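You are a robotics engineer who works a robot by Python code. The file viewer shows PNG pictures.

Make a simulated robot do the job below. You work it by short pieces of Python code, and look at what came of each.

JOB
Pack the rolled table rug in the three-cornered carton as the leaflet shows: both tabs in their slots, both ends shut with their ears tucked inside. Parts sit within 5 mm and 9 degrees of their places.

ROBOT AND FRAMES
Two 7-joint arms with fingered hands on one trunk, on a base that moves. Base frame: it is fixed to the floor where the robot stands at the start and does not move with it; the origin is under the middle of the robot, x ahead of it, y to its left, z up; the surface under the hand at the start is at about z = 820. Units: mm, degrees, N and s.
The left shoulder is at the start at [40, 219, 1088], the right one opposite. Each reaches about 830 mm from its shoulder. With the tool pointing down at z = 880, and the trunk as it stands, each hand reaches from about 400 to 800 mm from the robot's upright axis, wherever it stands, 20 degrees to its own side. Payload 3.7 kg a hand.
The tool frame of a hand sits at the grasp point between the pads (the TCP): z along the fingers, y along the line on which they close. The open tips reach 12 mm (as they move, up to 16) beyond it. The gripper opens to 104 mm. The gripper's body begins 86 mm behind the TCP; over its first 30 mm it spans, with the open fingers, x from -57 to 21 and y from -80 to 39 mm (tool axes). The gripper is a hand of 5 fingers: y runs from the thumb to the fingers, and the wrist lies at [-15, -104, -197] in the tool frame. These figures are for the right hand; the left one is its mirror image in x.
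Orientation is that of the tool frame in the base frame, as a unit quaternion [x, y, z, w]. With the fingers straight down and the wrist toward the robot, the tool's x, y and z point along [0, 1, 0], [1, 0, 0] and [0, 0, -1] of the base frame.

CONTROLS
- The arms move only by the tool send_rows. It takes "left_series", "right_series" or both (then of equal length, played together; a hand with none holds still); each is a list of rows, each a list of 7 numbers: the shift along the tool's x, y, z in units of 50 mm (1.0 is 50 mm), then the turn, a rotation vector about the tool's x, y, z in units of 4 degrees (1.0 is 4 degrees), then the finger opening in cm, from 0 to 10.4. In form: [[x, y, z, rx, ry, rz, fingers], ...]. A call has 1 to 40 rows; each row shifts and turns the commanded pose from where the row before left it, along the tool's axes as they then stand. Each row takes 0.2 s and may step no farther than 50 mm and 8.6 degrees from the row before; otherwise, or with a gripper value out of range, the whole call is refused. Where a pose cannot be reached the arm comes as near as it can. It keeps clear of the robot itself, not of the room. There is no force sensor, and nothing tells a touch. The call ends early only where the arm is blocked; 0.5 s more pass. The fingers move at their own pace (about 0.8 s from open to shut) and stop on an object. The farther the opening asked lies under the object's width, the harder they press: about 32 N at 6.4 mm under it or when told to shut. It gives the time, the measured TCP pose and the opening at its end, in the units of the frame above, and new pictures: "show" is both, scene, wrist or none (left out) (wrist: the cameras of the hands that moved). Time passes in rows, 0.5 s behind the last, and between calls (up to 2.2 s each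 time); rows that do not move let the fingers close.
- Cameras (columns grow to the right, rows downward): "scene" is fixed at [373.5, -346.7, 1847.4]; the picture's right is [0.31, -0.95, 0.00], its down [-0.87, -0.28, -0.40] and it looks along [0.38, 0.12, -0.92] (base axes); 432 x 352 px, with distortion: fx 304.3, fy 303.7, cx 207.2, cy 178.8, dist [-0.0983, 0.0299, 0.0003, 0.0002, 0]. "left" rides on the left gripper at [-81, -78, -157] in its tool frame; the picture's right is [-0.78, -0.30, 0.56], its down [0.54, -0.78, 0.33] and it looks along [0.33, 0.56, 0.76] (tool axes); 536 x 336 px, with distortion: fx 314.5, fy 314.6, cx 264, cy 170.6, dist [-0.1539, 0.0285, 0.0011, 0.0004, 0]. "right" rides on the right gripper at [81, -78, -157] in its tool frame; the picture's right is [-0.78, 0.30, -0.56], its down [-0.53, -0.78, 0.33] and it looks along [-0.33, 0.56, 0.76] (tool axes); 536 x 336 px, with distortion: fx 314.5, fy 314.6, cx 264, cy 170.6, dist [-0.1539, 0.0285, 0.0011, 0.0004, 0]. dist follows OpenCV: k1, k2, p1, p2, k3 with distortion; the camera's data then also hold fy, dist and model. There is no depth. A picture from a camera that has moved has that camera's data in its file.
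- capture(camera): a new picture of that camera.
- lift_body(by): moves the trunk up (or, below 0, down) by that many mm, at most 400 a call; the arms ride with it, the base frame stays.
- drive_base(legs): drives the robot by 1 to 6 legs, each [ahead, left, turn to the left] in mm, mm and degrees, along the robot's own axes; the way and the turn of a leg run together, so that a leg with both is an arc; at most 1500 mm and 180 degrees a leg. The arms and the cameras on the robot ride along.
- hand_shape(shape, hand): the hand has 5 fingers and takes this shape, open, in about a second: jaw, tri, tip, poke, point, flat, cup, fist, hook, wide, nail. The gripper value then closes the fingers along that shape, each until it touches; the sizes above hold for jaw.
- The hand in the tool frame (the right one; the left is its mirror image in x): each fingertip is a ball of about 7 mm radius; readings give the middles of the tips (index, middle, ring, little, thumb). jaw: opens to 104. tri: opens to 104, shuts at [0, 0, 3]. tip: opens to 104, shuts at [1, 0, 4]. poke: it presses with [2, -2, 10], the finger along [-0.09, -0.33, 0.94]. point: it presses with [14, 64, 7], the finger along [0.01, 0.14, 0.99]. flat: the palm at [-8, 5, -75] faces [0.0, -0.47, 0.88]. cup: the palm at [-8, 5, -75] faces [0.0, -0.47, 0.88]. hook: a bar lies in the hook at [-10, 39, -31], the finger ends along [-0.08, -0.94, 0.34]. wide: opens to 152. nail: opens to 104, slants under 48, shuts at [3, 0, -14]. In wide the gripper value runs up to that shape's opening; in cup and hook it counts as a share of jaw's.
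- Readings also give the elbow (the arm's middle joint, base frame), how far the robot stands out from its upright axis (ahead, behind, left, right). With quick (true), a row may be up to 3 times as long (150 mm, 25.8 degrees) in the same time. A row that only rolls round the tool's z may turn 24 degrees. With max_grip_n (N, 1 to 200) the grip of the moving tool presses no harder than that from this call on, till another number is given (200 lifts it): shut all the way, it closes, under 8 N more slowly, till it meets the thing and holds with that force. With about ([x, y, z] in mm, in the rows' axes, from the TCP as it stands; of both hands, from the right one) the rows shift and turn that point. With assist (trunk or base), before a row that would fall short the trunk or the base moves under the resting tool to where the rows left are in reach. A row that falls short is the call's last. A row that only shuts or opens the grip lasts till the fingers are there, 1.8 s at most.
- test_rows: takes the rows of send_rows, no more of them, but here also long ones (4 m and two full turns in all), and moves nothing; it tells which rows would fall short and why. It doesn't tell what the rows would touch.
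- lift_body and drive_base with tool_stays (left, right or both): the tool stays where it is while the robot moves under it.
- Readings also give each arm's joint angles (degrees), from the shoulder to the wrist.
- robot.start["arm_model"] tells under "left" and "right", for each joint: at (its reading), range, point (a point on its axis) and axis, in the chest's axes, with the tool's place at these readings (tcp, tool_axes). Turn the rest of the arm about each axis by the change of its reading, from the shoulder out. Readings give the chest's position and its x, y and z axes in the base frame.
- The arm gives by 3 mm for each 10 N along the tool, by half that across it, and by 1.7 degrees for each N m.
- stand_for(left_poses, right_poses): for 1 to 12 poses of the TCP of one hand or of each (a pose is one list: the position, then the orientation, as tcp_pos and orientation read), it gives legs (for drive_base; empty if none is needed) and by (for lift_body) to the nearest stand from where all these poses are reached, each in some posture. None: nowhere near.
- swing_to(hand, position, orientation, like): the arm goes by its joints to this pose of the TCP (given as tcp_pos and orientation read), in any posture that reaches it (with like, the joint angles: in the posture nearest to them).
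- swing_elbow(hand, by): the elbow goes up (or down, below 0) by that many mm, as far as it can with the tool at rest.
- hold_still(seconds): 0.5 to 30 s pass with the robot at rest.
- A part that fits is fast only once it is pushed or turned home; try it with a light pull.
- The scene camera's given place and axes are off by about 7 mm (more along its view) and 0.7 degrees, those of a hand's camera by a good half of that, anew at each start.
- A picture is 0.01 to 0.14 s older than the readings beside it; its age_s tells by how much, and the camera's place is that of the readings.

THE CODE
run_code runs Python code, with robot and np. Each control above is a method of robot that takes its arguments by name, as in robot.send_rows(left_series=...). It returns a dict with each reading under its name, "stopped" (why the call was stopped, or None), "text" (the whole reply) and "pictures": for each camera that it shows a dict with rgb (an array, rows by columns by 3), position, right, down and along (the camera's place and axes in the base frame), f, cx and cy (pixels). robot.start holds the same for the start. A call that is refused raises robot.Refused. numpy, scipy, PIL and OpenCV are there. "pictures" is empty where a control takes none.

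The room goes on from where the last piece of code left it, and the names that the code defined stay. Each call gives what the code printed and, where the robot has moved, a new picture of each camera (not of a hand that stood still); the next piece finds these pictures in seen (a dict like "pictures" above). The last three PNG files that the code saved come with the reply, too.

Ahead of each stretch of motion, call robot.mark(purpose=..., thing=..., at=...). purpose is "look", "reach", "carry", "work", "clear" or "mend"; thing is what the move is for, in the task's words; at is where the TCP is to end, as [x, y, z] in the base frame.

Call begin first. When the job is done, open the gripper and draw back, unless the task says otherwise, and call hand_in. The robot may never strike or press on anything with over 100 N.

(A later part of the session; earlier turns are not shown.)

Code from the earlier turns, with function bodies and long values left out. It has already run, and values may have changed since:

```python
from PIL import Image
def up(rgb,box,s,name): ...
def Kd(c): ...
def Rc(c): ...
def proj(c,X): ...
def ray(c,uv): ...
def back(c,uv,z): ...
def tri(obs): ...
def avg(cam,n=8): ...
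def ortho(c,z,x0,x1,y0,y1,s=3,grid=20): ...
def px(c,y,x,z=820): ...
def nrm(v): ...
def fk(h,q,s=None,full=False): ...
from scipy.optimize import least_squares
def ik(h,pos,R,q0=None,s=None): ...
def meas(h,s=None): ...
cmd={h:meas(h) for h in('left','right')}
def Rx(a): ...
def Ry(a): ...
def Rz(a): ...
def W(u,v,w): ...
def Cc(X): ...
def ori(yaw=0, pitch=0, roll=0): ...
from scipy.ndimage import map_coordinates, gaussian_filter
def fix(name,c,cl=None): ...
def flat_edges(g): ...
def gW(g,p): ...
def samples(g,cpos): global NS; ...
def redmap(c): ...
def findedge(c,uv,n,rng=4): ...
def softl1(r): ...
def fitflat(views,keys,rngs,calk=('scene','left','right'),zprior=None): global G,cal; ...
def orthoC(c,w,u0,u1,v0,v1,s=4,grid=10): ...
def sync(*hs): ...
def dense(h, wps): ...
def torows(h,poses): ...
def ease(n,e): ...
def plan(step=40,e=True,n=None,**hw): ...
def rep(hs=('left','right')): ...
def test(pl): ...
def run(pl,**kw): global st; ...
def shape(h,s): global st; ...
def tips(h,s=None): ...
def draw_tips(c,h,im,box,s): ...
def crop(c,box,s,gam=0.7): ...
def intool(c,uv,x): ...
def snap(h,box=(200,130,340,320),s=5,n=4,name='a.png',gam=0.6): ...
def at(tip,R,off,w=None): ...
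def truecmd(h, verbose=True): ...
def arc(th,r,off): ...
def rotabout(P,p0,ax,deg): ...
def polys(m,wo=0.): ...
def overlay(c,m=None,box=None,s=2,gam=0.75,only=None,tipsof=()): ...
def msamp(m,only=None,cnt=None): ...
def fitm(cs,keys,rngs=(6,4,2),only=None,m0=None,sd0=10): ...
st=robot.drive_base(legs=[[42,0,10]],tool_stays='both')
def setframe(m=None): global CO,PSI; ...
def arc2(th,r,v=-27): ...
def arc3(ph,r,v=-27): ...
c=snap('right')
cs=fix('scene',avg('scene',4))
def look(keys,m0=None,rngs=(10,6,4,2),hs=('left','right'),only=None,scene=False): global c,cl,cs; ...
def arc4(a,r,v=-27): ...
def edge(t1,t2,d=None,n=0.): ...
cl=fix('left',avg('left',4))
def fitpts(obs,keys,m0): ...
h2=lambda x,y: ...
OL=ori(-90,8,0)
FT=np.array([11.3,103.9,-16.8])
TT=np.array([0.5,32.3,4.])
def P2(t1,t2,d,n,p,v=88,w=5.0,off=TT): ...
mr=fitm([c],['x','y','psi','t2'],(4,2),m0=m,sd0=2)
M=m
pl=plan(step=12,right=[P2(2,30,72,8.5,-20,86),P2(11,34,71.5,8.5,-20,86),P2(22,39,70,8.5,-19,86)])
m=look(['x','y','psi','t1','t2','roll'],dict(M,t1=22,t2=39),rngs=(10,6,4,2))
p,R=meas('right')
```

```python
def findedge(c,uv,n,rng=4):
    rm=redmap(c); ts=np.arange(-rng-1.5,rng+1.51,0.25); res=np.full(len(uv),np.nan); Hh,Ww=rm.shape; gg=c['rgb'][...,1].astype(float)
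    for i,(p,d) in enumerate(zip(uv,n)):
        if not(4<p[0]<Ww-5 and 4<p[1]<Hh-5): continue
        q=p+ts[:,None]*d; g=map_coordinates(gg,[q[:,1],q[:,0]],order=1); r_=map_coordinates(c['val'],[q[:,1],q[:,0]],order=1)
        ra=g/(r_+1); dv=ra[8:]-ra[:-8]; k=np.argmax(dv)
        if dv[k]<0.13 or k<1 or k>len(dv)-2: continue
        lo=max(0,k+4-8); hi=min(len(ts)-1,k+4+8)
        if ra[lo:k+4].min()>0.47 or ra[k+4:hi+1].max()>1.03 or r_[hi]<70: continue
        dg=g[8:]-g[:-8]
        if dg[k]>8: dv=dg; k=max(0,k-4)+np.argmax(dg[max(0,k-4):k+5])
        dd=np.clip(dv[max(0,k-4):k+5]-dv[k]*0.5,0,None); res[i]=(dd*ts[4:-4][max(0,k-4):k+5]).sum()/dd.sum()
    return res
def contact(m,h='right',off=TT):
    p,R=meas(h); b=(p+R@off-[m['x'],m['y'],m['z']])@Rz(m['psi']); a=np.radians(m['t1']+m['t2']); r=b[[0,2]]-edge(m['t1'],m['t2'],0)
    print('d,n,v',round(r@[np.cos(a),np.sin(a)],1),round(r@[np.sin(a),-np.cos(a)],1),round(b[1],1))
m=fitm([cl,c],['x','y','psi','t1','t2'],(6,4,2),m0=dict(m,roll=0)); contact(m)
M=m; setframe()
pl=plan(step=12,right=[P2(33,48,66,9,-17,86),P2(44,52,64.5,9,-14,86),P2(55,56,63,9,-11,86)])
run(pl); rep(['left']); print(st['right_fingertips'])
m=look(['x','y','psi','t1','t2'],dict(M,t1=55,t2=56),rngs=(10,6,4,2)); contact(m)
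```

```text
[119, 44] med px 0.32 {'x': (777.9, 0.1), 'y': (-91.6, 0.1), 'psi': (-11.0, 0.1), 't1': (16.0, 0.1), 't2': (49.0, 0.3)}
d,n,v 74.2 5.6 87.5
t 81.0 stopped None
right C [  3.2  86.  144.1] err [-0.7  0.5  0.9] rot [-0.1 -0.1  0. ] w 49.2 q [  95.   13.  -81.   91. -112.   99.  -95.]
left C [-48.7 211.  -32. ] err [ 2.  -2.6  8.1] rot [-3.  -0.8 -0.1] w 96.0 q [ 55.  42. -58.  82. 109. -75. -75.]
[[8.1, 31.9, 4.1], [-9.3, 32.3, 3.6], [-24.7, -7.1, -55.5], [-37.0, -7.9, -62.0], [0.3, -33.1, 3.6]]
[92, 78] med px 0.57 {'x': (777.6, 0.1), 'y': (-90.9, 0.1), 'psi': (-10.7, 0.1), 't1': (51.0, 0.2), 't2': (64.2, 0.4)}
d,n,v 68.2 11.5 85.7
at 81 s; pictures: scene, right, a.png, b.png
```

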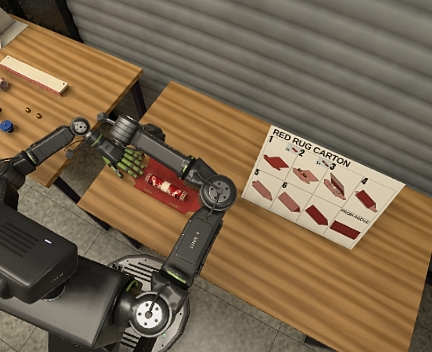

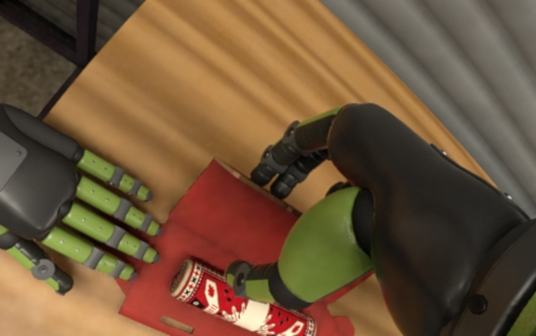

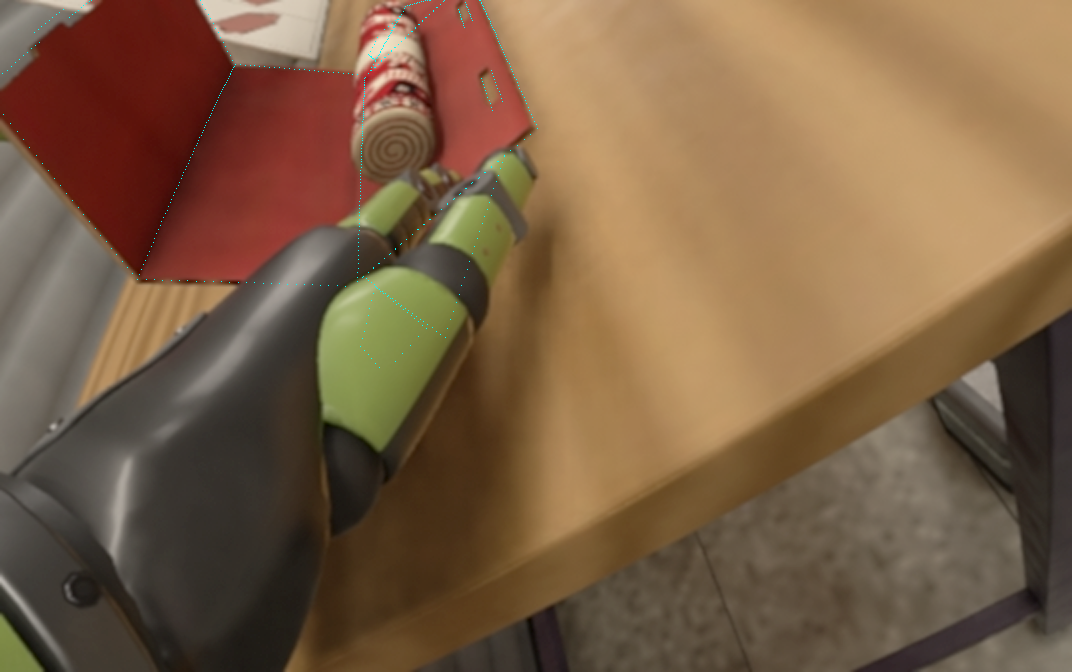

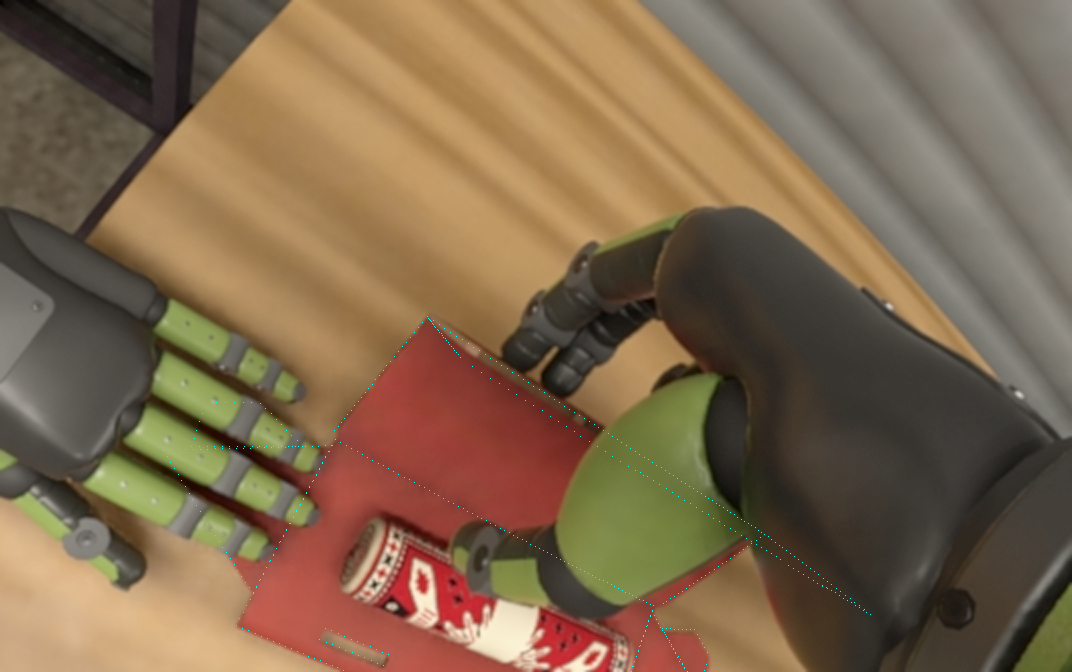

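```python
def fitm2(cs,keys,rngs=(6,4,2),only=None,m0=None,sd0=10,pn=(0.8,0.2)):
    # as fitm, but each picture has its own small pose error; returns the model and corrected cameras
    m=dict(m0 or M); mi=dict(m); D=np.zeros((len(cs),6)); nk=len(keys)
    def adj(c,d): return fix('x',c,{'x':d})
    for c in cs: redmap(c)
    for rng in rngs:
        obs=[]; X0,X1,T,N=msamp(m,only)
        for c0,d in zip(cs,D):
            c=adj(c0,d); uv=proj(c,X0); tg=proj(c,X0+T)-uv; n=np.c_[tg[:,1],-tg[:,0]]; n/=np.linalg.norm(n,axis=1,keepdims=True); n*=np.sign(((proj(c,X0+N)-uv)*n).sum(1))[:,None]
            top=((proj(c,X1)-uv)*n).sum(1)>0; X=np.where(top[:,None],X1,X0); uv=proj(c,X)
            e=findedge(c,uv,n,rng); pc=(X-c['position'])@Rc(c).T; ok=~np.isnan(e)&(pc[:,2]>0.6*np.linalg.norm(pc,axis=1)); obs.append((c0,ok,top,(uv+n*e[:,None])[ok],n[ok]))
        def f(x):
            mm=dict(m); mm.update(zip(keys,x[:nk])); X0,X1,_,_=msamp(mm,only); R=[]
            for j,(c0,ok,top,q,n) in enumerate(obs):
                d=x[nk+6*j:nk+6*j+6]; R.append(0.7*softl1((((proj(adj(c0,d),np.where(top[:,None],X1,X0)[ok])-q)*n).sum(1)-0.15)/0.5)); R.append(d/np.repeat(pn,3))
            R.append((x[:nk]-np.array([mi[k] for k in keys]))/sd0); return np.concatenate(R)
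        r=least_squares(f,np.r_[[m[k] for k in keys],D.ravel()],max_nfev=12); m.update(zip(keys,map(float,r.x[:nk]))); D=r.x[nk:].reshape(-1,6)
    sd=np.sqrt(np.diag(np.linalg.inv(r.jac.T@r.jac)))
    print([int(o[1].sum()) for o in obs],'med px',round(float(np.median(abs(r.fun)))*.7,2),{k:(round(m[k],1),round(float(s),1)) for k,s in zip(keys,sd)}); return m,[adj(c,d) for c,d in zip(cs,D)]
def look(keys,m0=None,rngs=(10,6,4,2),only=None,new=True,sd0=10):
    global cl,c,cs,cl2,c2
    if new: cl=fix('left',avg('left',4)); c=fix('right',avg('right',4)); cs=fix('scene',avg('scene',4))
    m,(cl2,c2)=fitm2([cl,c],keys,rngs,m0=m0,only=only,sd0=sd0)
    Image.fromarray(overlay(cl2,m)).save('a.png');Image.fromarray(overlay(c2,m)).save('b.png'); return m
m,_=fitm2([cl,c],['x','y','psi','t1','t2'],(4,2),m0=m); contact(m); M=m; setframe()
pl=plan(step=11,right=[P2(48,76,57,11,-20,86),P2(51,87,52,11,-26,86),P2(57,96,50,11,-30,86)])
test(pl)
for a in [P2(60,95,-12,30,-42,86,10.4,np.array([0,58,3.])),at((-28,86,68),ori(0,36),TT),at((10,86,78),ori(0,0),TT)]:
    q,e=ik('right',a[0],a[1]); print(q.round(),round(e,1))
```

```text
[101, 79] med px 0.27 {'x': (777.2, 1.0), 'y': (-90.9, 0.7), 'psi': (-10.8, 0.1), 't1': (50.2, 0.3), 't2': (65.8, 0.6)}
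d,n,v 69.1 12.0 85.8
every row is in reach
right fingertips at the last pose, as now bent (base frame): [[802.0, 0.0, 924.0], [798.0, -16.0, 924.0], [791.0, -31.0, 995.0], [791.0, -44.0, 1001.0], [745.0, 3.0, 957.0]]
[  91.    2.  -73.   49.  -96.  106. -122.] 0.0
[  99.   -6. -123.  117. -146.  112.  -41.] 0.0
[  89.   13.  -89.  105. -127.   98.  -81.] 0.0
at 81 s; pictures: scene
```

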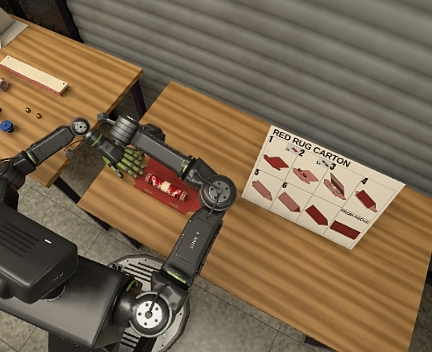

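```python
run(pl); rep(['left']); print(st['right_fingertips'])
m=look(['x','y','psi','t1','t2'],dict(M,t1=54,t2=99),rngs=(14,10,6,4,2)); contact(m)
```

```text
t 83.9 stopped None
right C [-19.3  86.9 127.3] err [-0.4  1.4  2.5] rot [ 0.2 -0.2 -0.3] w 49.0 q [  94.   11.  -82.   80.  -95.   98. -102.]
left C [-47.  210.3 -31.6] err [ 1.9 -3.   8.5] rot [-3.  -0.8 -0.1] w 0.0 q [ 55.  42. -58.  82. 110. -75. -74.]
[[9.1, 32.2, 3.7], [-8.6, 31.0, 4.2], [-24.7, -7.1, -55.5], [-37.0, -7.9, -62.0], [0.3, -33.1, 3.6]]
[106, 109] med px 0.2 {'x': (776.3, 1.0), 'y': (-90.3, 0.7), 'psi': (-11.1, 0.1), 't1': (56.1, 0.2), 't2': (99.0, 0.3)}
d,n,v 51.8 15.5 87.0
at 84 s; pictures: scene, right, left, a.png, b.png
```

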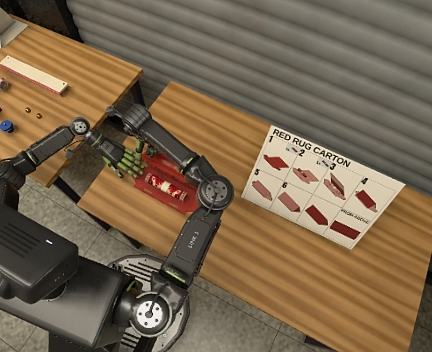

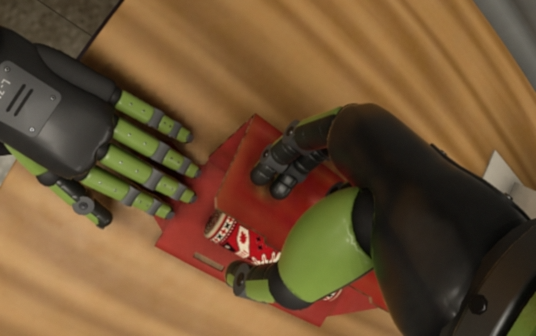

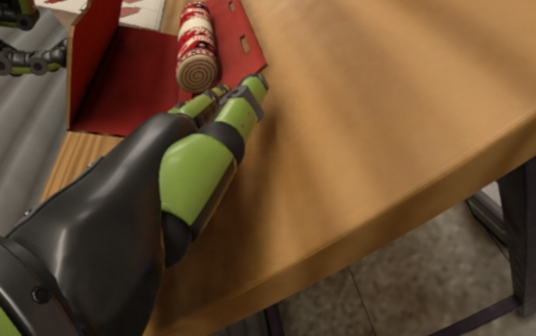

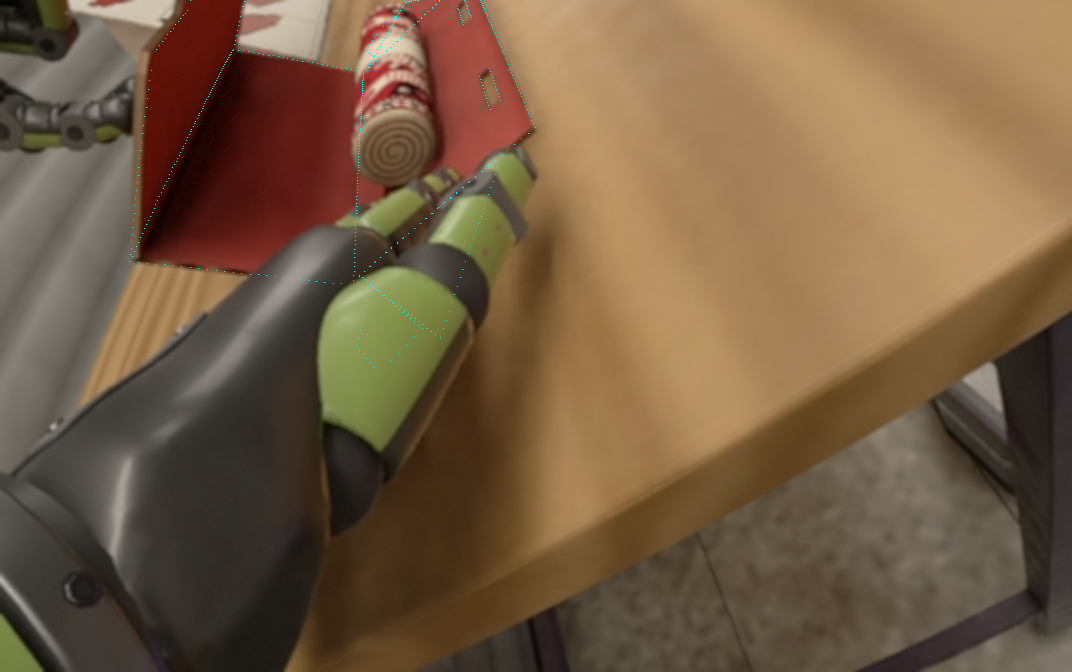

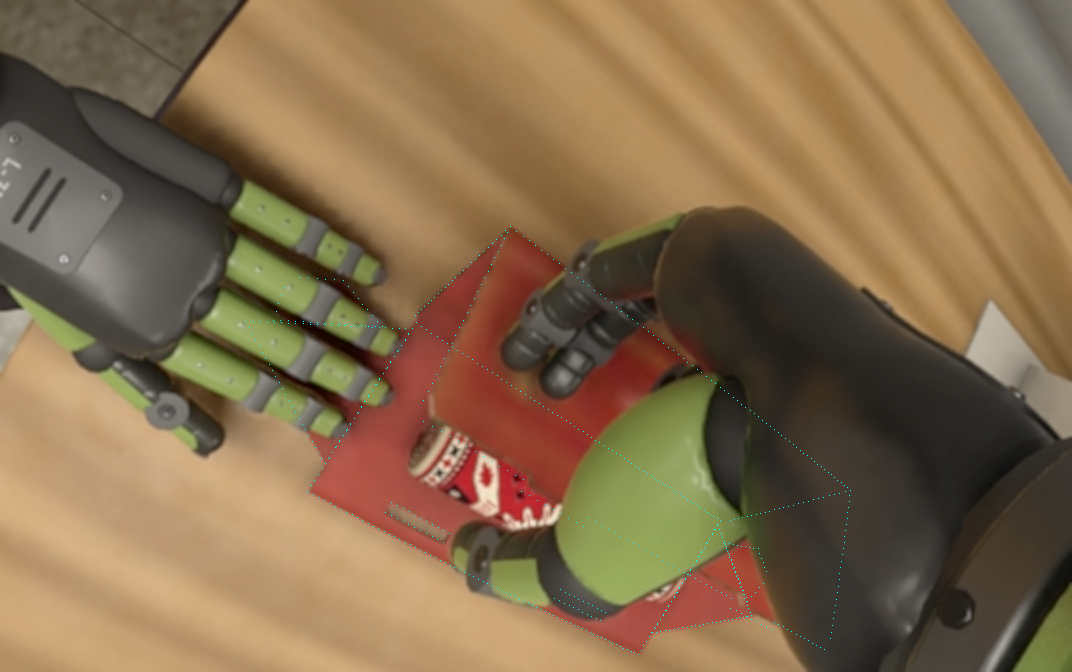

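```python
M=m; setframe()
fo=lambda w:np.array([0.3,w*5+7.2,4.]); to=lambda w:np.array([0.3,-w*5-8,3.3])
F0=Cc(cmd['right'][0]+cmd['right'][1]@TT); print(F0)
rows=[at(F0,ori(0,p),fo(w),w) for p,w in[(-33,4.4),(-36,3.6),(-37,2.8),(-37,2.0),(-36,1.2),(-32,0.5),(-26,0.5)]]
pl={'right':rows}; test(pl); run(pl,max_grip_n=6); print(st['right_fingertips'])
m=look(['x','y','psi','t1','t2'],M,rngs=(10,6,4,2)); ft=np.array(st['right_fingertips']); contact(m,off=ft[0]);contact(m,off=ft[4])
```

```text
[  7.55670916  85.5963232  105.20693031]
every row is in reach
right fingertips at the last pose, as now bent (base frame): [[822.0, -3.0, 914.0], [817.0, -20.0, 915.0], [806.0, -34.0, 984.0], [806.0, -46.0, 991.0], [763.0, 0.0, 944.0]]
t 85.8 stopped None
right C [ -0.8  85.9 114.7] err [-1.4  0.6  1.6] rot [ 0.  -0.2 -0.4] w 23.0 q [  94.   11.  -84.   79.  -98.   96. -102.]
[[8.3, 17.3, 3.1], [-9.5, 15.9, 2.6], [-24.3, -4.4, -64.9], [-37.1, -6.3, -69.7], [0.4, -13.2, 1.6]]
[110, 104] med px 0.27 {'x': (776.0, 1.0), 'y': (-90.0, 0.7), 'psi': (-11.0, 0.1), 't1': (48.8, 0.3), 't2': (102.9, 0.3)}
d,n,v 55.8 14.4 93.9
d,n,v 86.3 14.5 86.2
at 86 s; pictures: scene, right, left, a.png, b.png
```

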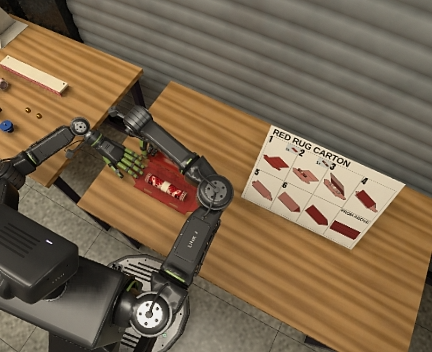

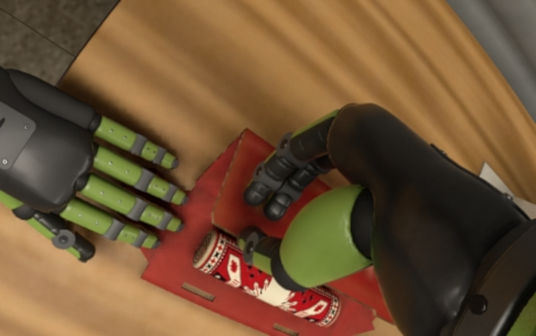

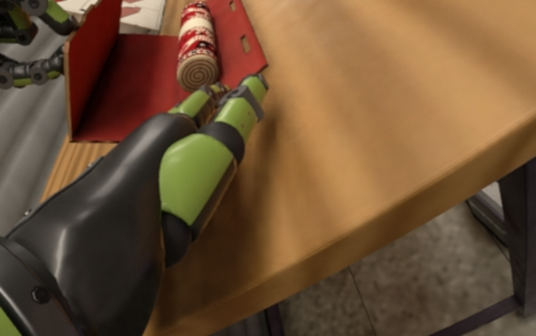

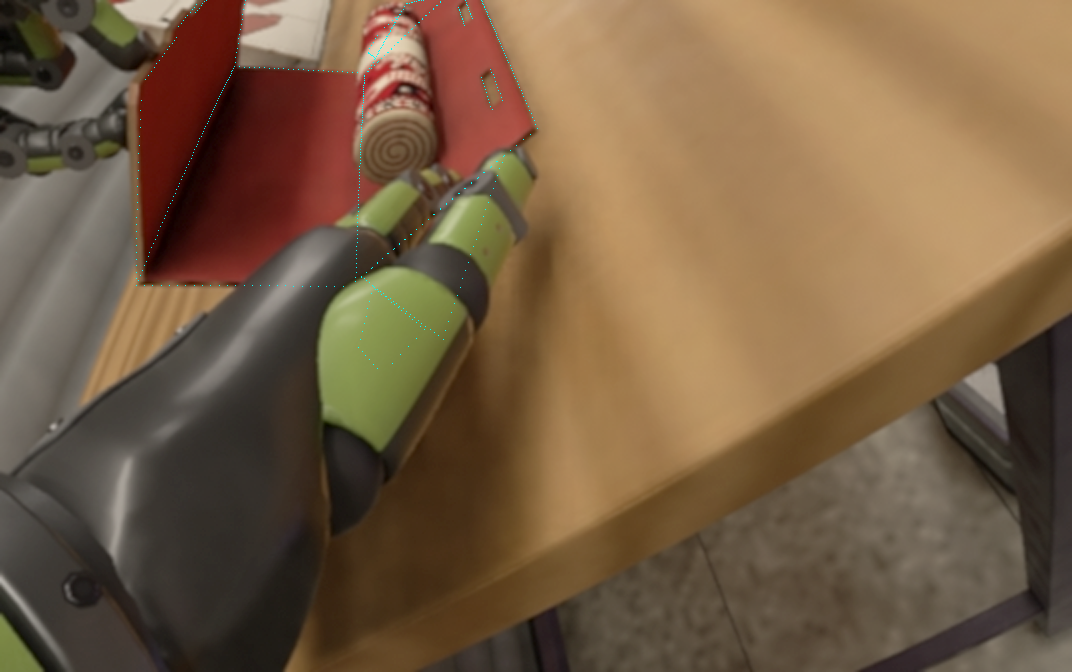

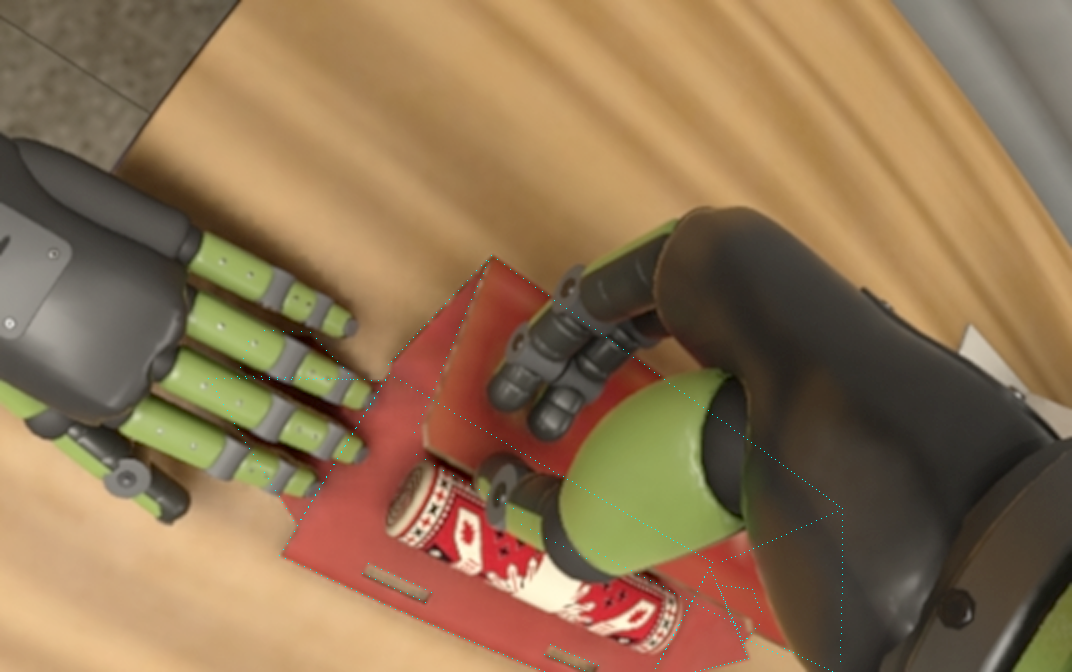

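```python
r=robot.capture(camera='right'); print(r['text'])
if 'right_tcp_pos' in r: st=r
m=look(['x','y','psi','t1','t2'],m,rngs=(10,6,4,2)); ft=np.array(st['right_fingertips']); contact(m,off=ft[0]);contact(m,off=ft[4])
Image.fromarray(np.hstack([crop(cl,(0,0,130,160),5,0.6),crop(c,(200,130,330,290),5,0.6)])).save('c.png')
```

```text
taken
[110, 105] med px 0.27 {'x': (776.1, 1.0), 'y': (-90.3, 0.7), 'psi': (-11.0, 0.1), 't1': (48.8, 0.3), 't2': (102.7, 0.3)}
d,n,v 55.8 14.2 94.1
d,n,v 86.4 14.2 86.4
at 86 s; pictures: a.png, b.png, c.png
```

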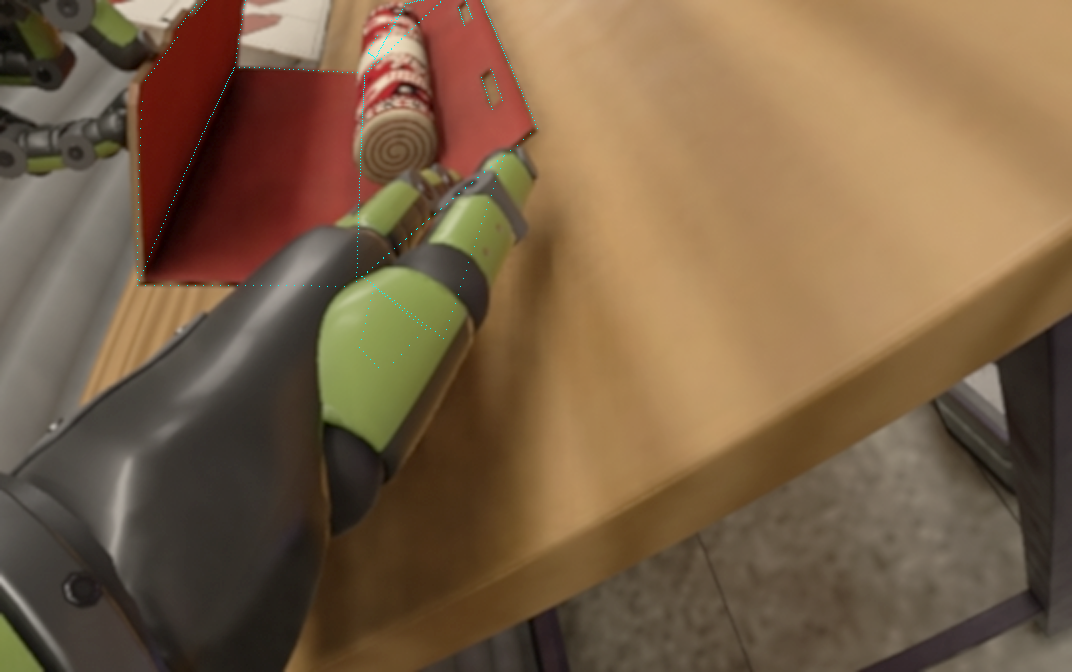

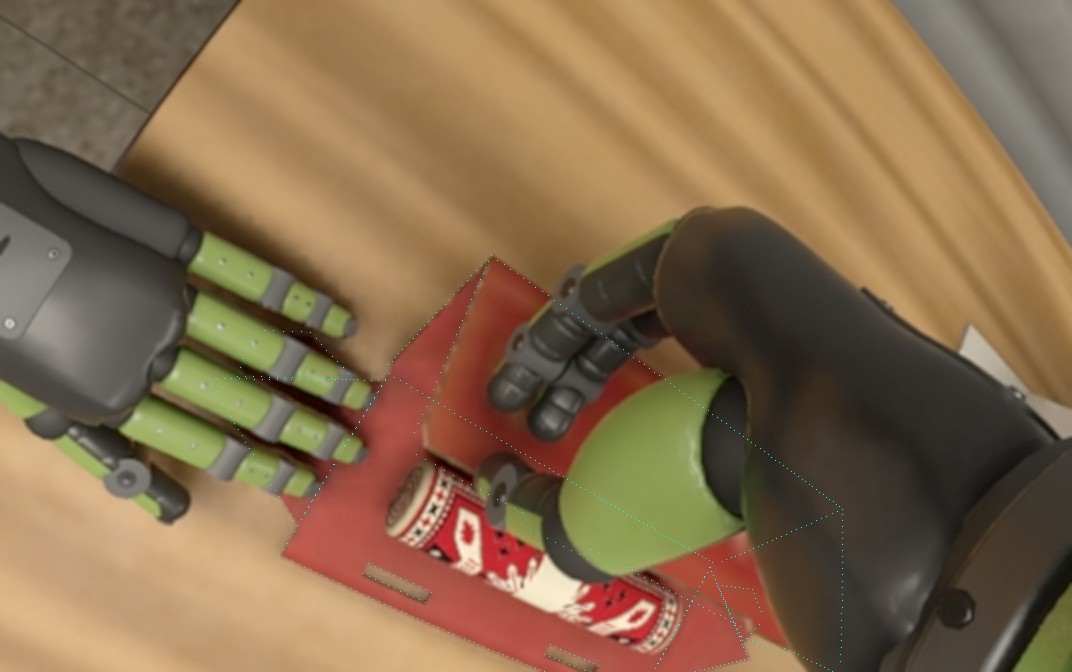

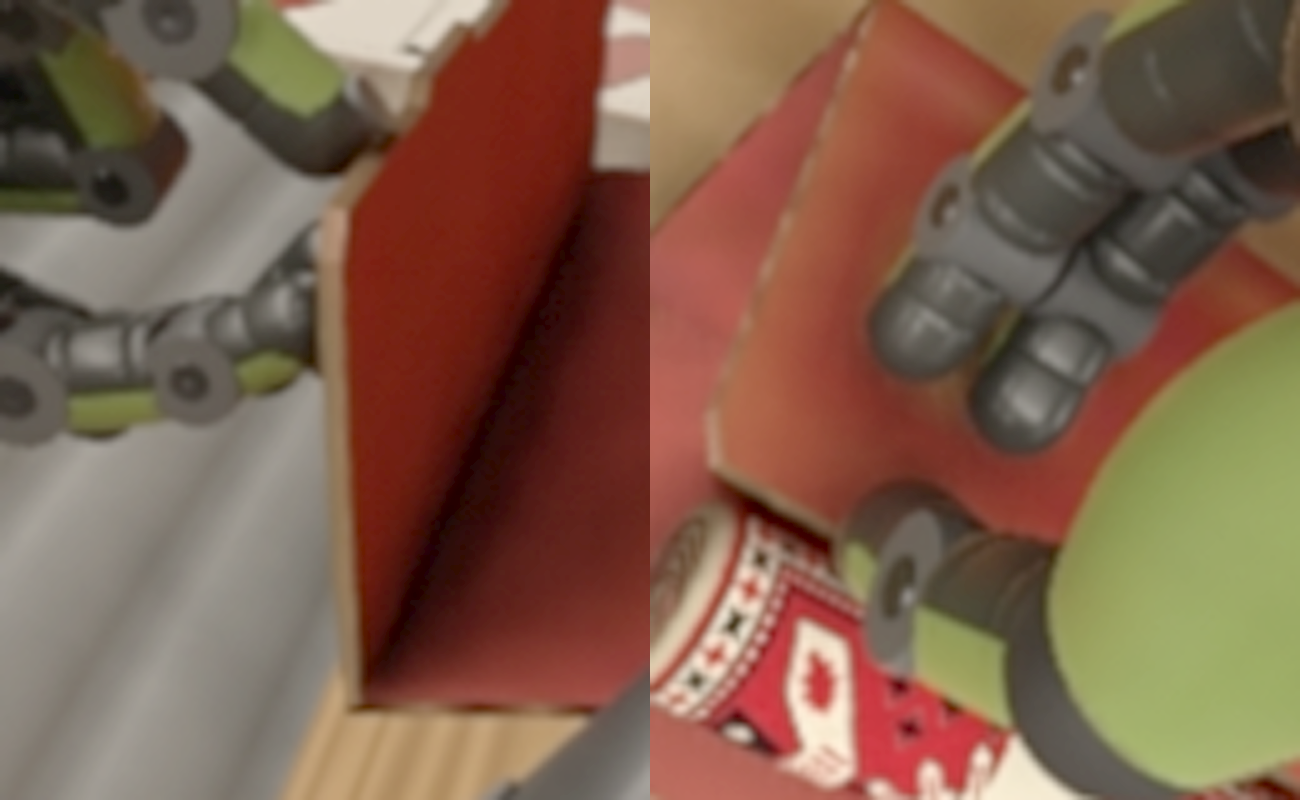

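```python
F1=F0+[-1,0,0.5]
run({'right':[at(F1,ori(0,p),fo(0.5),0.5) for p in(-33,-39)]}); print(st['right_fingertips'])
run({'right':[at(F1,ori(0,p),fo(0.5),0.1) for p in(-39,-38,-32,-25)]},max_grip_n=15); print(st['right_fingertips'])
m=look(['x','y','psi','t1','t2'],M,rngs=(10,6,4,2)); ft=np.array(st['right_fingertips']); contact(m,off=ft[0]);contact(m,off=ft[4])
Image.fromarray(np.hstack([crop(cl,(0,0,130,160),5,0.6),crop(c,(200,130,330,290),5,0.6)])).save('c.png')
```

```text
t 86.9 stopped None
right C [  2.8  85.3 115.5] err [1.3 0.  0.6] rot [-0.1  0.3 -0.2] w 13.5 q [  92.    7.  -81.   64.  -90.  100. -112.]
[[8.4, 10.4, 3.1], [-8.9, 8.8, 1.7], [-25.0, -3.9, -65.0], [-37.1, -6.3, -69.7], [1.1, -7.2, 0.8]]
t 93.3 stopped None
right C [ -1.2  85.4 114.3] err [-0.6  0.1  0.9] rot [ 0.3 -0.3 -0.3] w 0.4 q [  94.   12.  -84.   81.  -99.   95. -101.]
[[8.9, 5.3, 3.6], [-9.8, 2.2, 2.9], [-25.6, -5.0, -65.1], [-37.0, -6.9, -70.8], [0.1, -1.0, 1.6]]
[109, 108] med px 0.26 {'x': (776.9, 1.0), 'y': (-90.6, 0.7), 'psi': (-10.9, 0.1), 't1': (49.7, 0.2), 't2': (103.9, 0.3)}
d,n,v 66.8 14.5 94.5
d,n,v 73.2 16.2 85.7
at 93 s; pictures: scene, right, a.png, b.png, c.png
```

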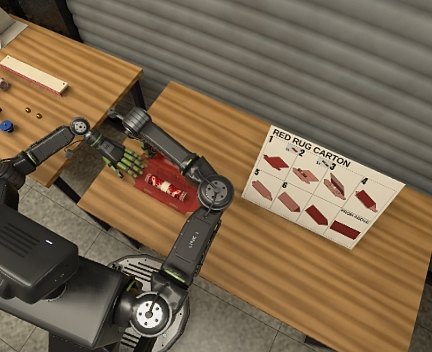

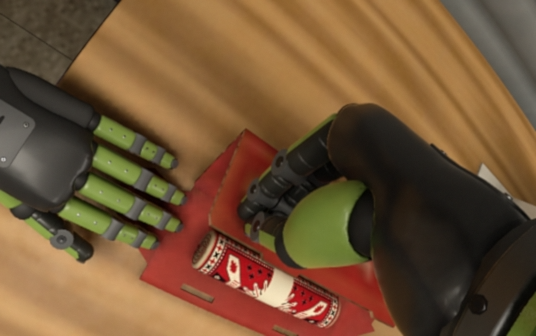

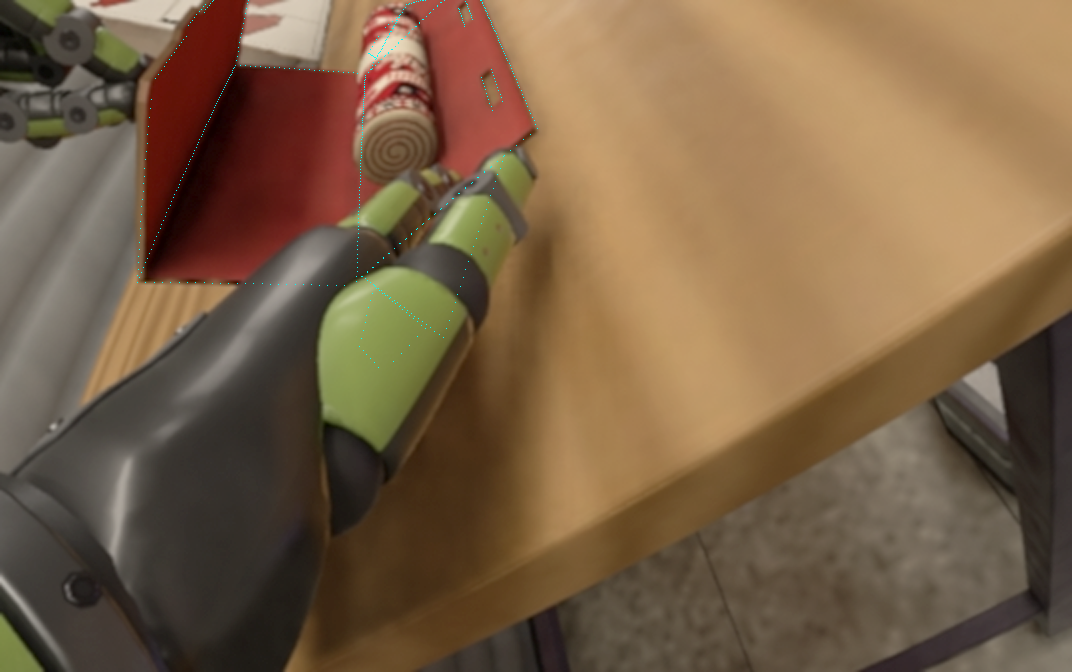

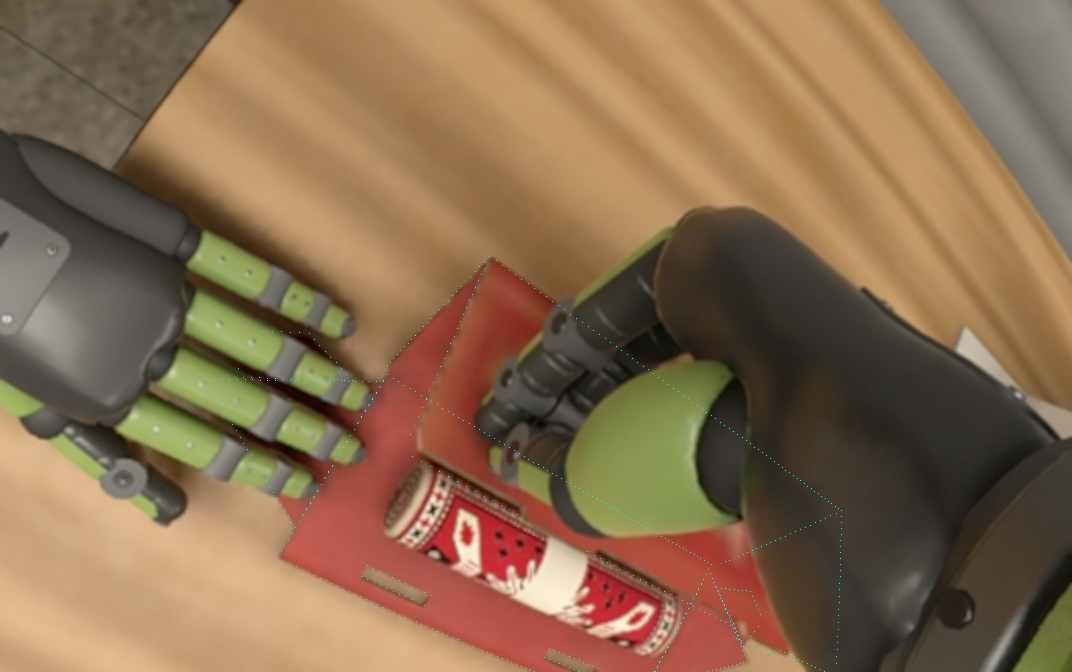

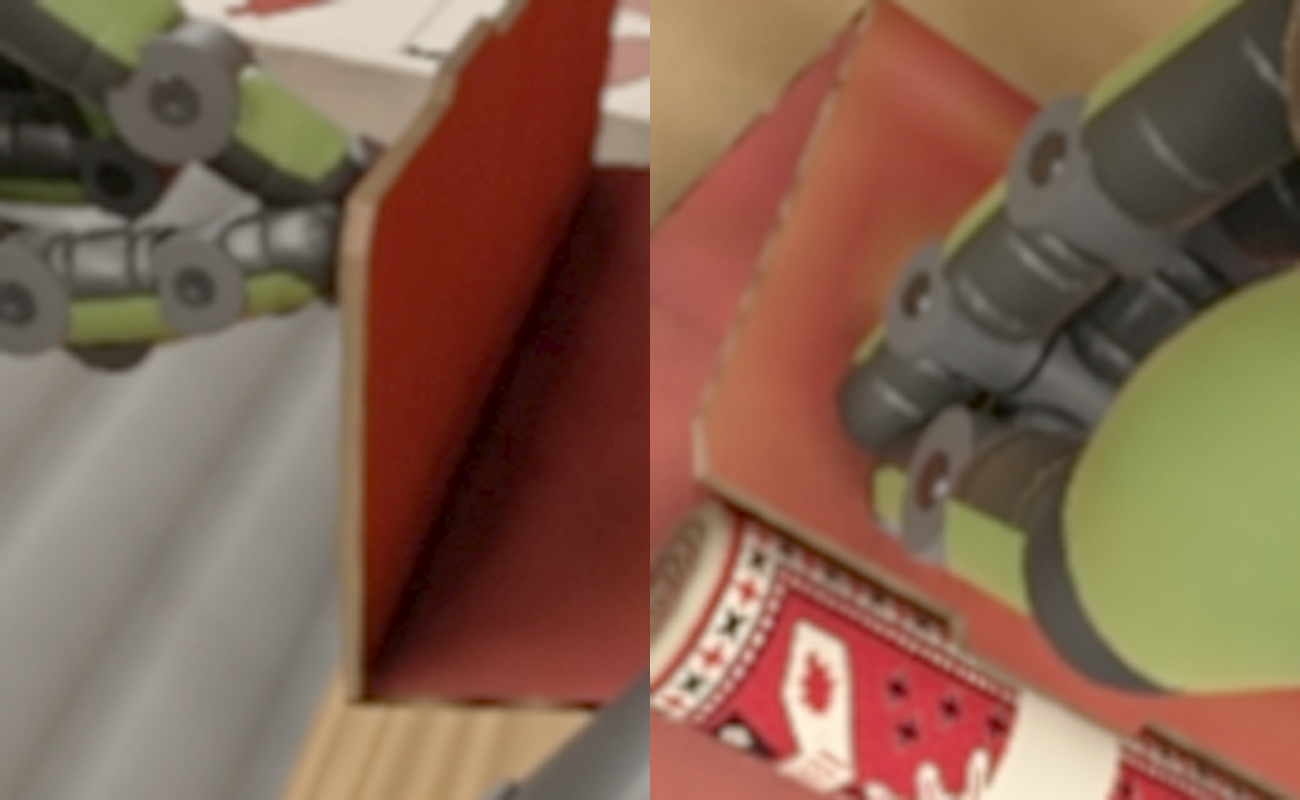

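```python
M=m; setframe()
from scipy.optimize import minimize
def equil(b,n=15,r1=0,r2=28):
    def con(x):
        a=np.radians(x[0]+x[1]); r=np.array(b)-edge(x[0],x[1],0); return r@[np.sin(a),-np.cos(a)]-n
    s=minimize(lambda x:((x[0]-r1)**2+(x[1]-r2)**2)/100,[55,95],constraints={'type':'eq','fun':con}); x=s.x; a=np.radians(x.sum())
    return x.round(1),round((np.array(b)-edge(*x,0))@[np.cos(a),np.sin(a)],1)
to=lambda w:np.array([0.3,-np.interp(w,[0.1,1.35,2.3,5,10.4],[1,7.2,13.2,33,60]),np.interp(w,[0,2.3,5,10.4],[1.6,1.8,3.4,2.4])])
fo=lambda w:np.array([0.3,np.interp(w,[0.1,1.35,2.3,5,10.4],[3.7,9.6,16.6,32.2,59]),3.8])
T0=Cc(cmd['right'][0]+cmd['right'][1]@to(0.1)); print(T0,Cc(tips('right')[4]))
for d in([0,0],[8,-4],[12,-5],[8,0],[12,0]): print(d,equil(T0[[0,2]]+d))
T1=T0+[9,0,-4]
rows=[at(T0+[5,0,-2.2],ori(0,-22),to(0.1),0.1),at(T1,ori(0,-19),to(0.1),0.1)]+[at(T1,ori(0,p),to(w),w) for p,w in[(-17,0.9),(-17,1.7),(-18,2.5),(-19,3.3),(-20,4.1),(-21,4.9),(-22,5.7),(-22,6.5),(-23,7.3),(-24,8.1),(-25,8.8)]]
pl={'right':rows}; test(pl)
test({'right':rows+[at(T1,ori(0,p),to(8.8),8.8) for p in(-33,-40,-47)]})
```

```text
[ -2.44560919  85.84825583 112.39620346] [ -3.0654819   85.72986254 113.26575482]
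[0, 0] (array([56.4, 98.3]), np.float64(62.2))
[8, -4] (array([ 52.5, 101.3]), np.float64(59.1))
[12, -5] (array([ 52.1, 100.7]), np.float64(56.1))
[8, 0] (array([82.3, 53.5]), np.float64(22.8))
[12, 0] (array([80.3, 52.8]), np.float64(23.1))
every row is in reach
right fingertips at the last pose, as now bent (base frame): [[851.0, -9.0, 902.0], [846.0, -26.0, 904.0], [865.0, -46.0, 969.0], [864.0, -58.0, 975.0], [845.0, -16.0, 907.0]]
every row is in reach
right fingertips at the last pose, as now bent (base frame): [[838.0, -7.0, 885.0], [833.0, -24.0, 888.0], [875.0, -48.0, 939.0], [876.0, -60.0, 944.0], [834.0, -14.0, 891.0]]
at 93 s; pictures: scene
```

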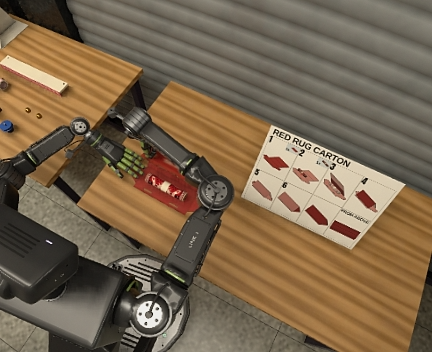

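```python
T1=T0+[10,0,-3.5]
rows=[at(T0+[5,0,-2],ori(0,-22),to(0.1),0.1),at(T1,ori(0,-19),to(0.1),0.1)]+[at(T1,ori(0,p),to(w),w) for p,w in[(-17,0.9),(-17,1.7),(-18,2.5),(-19,3.3),(-20,4.1),(-21,4.9),(-22,5.7),(-22,6.5),(-23,7.3),(-24,8.1),(-25,8.8)]]
run({'right':rows},max_grip_n=20); print(st['right_fingertips'])
m=look(['x','y','psi','t1','t2'],M,rngs=(14,10,6,4,2)); ft=np.array(st['right_fingertips']); contact(m,off=ft[0]);contact(m,off=ft[4])
Image.fromarray(np.hstack([crop(cl,(0,0,130,200),5,0.6),crop(c,(180,130,330,330),5,0.6)])).save('c.png')
```

```text
t 96.6 stopped None
right C [54.7 85.2 89.8] err [-1.1 -0.3  0.4] rot [ 0.  -0.  -0.2] w 90.6 q [  92.    8.  -86.   65. -101.   90. -112.]
[[8.5, 50.2, 3.8], [-8.8, 50.9, 3.8], [-24.9, -7.7, -55.0], [-35.5, -7.8, -62.7], [0.3, -57.3, 2.7]]
[128, 30] med px 0.43 {'x': (776.3, 1.0), 'y': (-92.0, 0.8), 'psi': (-10.9, 0.2), 't1': (35.4, 0.4), 't2': (109.8, 0.3)}
d,n,v -15.6 28.7 95.1
d,n,v 90.5 11.4 87.2
at 97 s; pictures: scene, right, a.png, b.png, c.png
```

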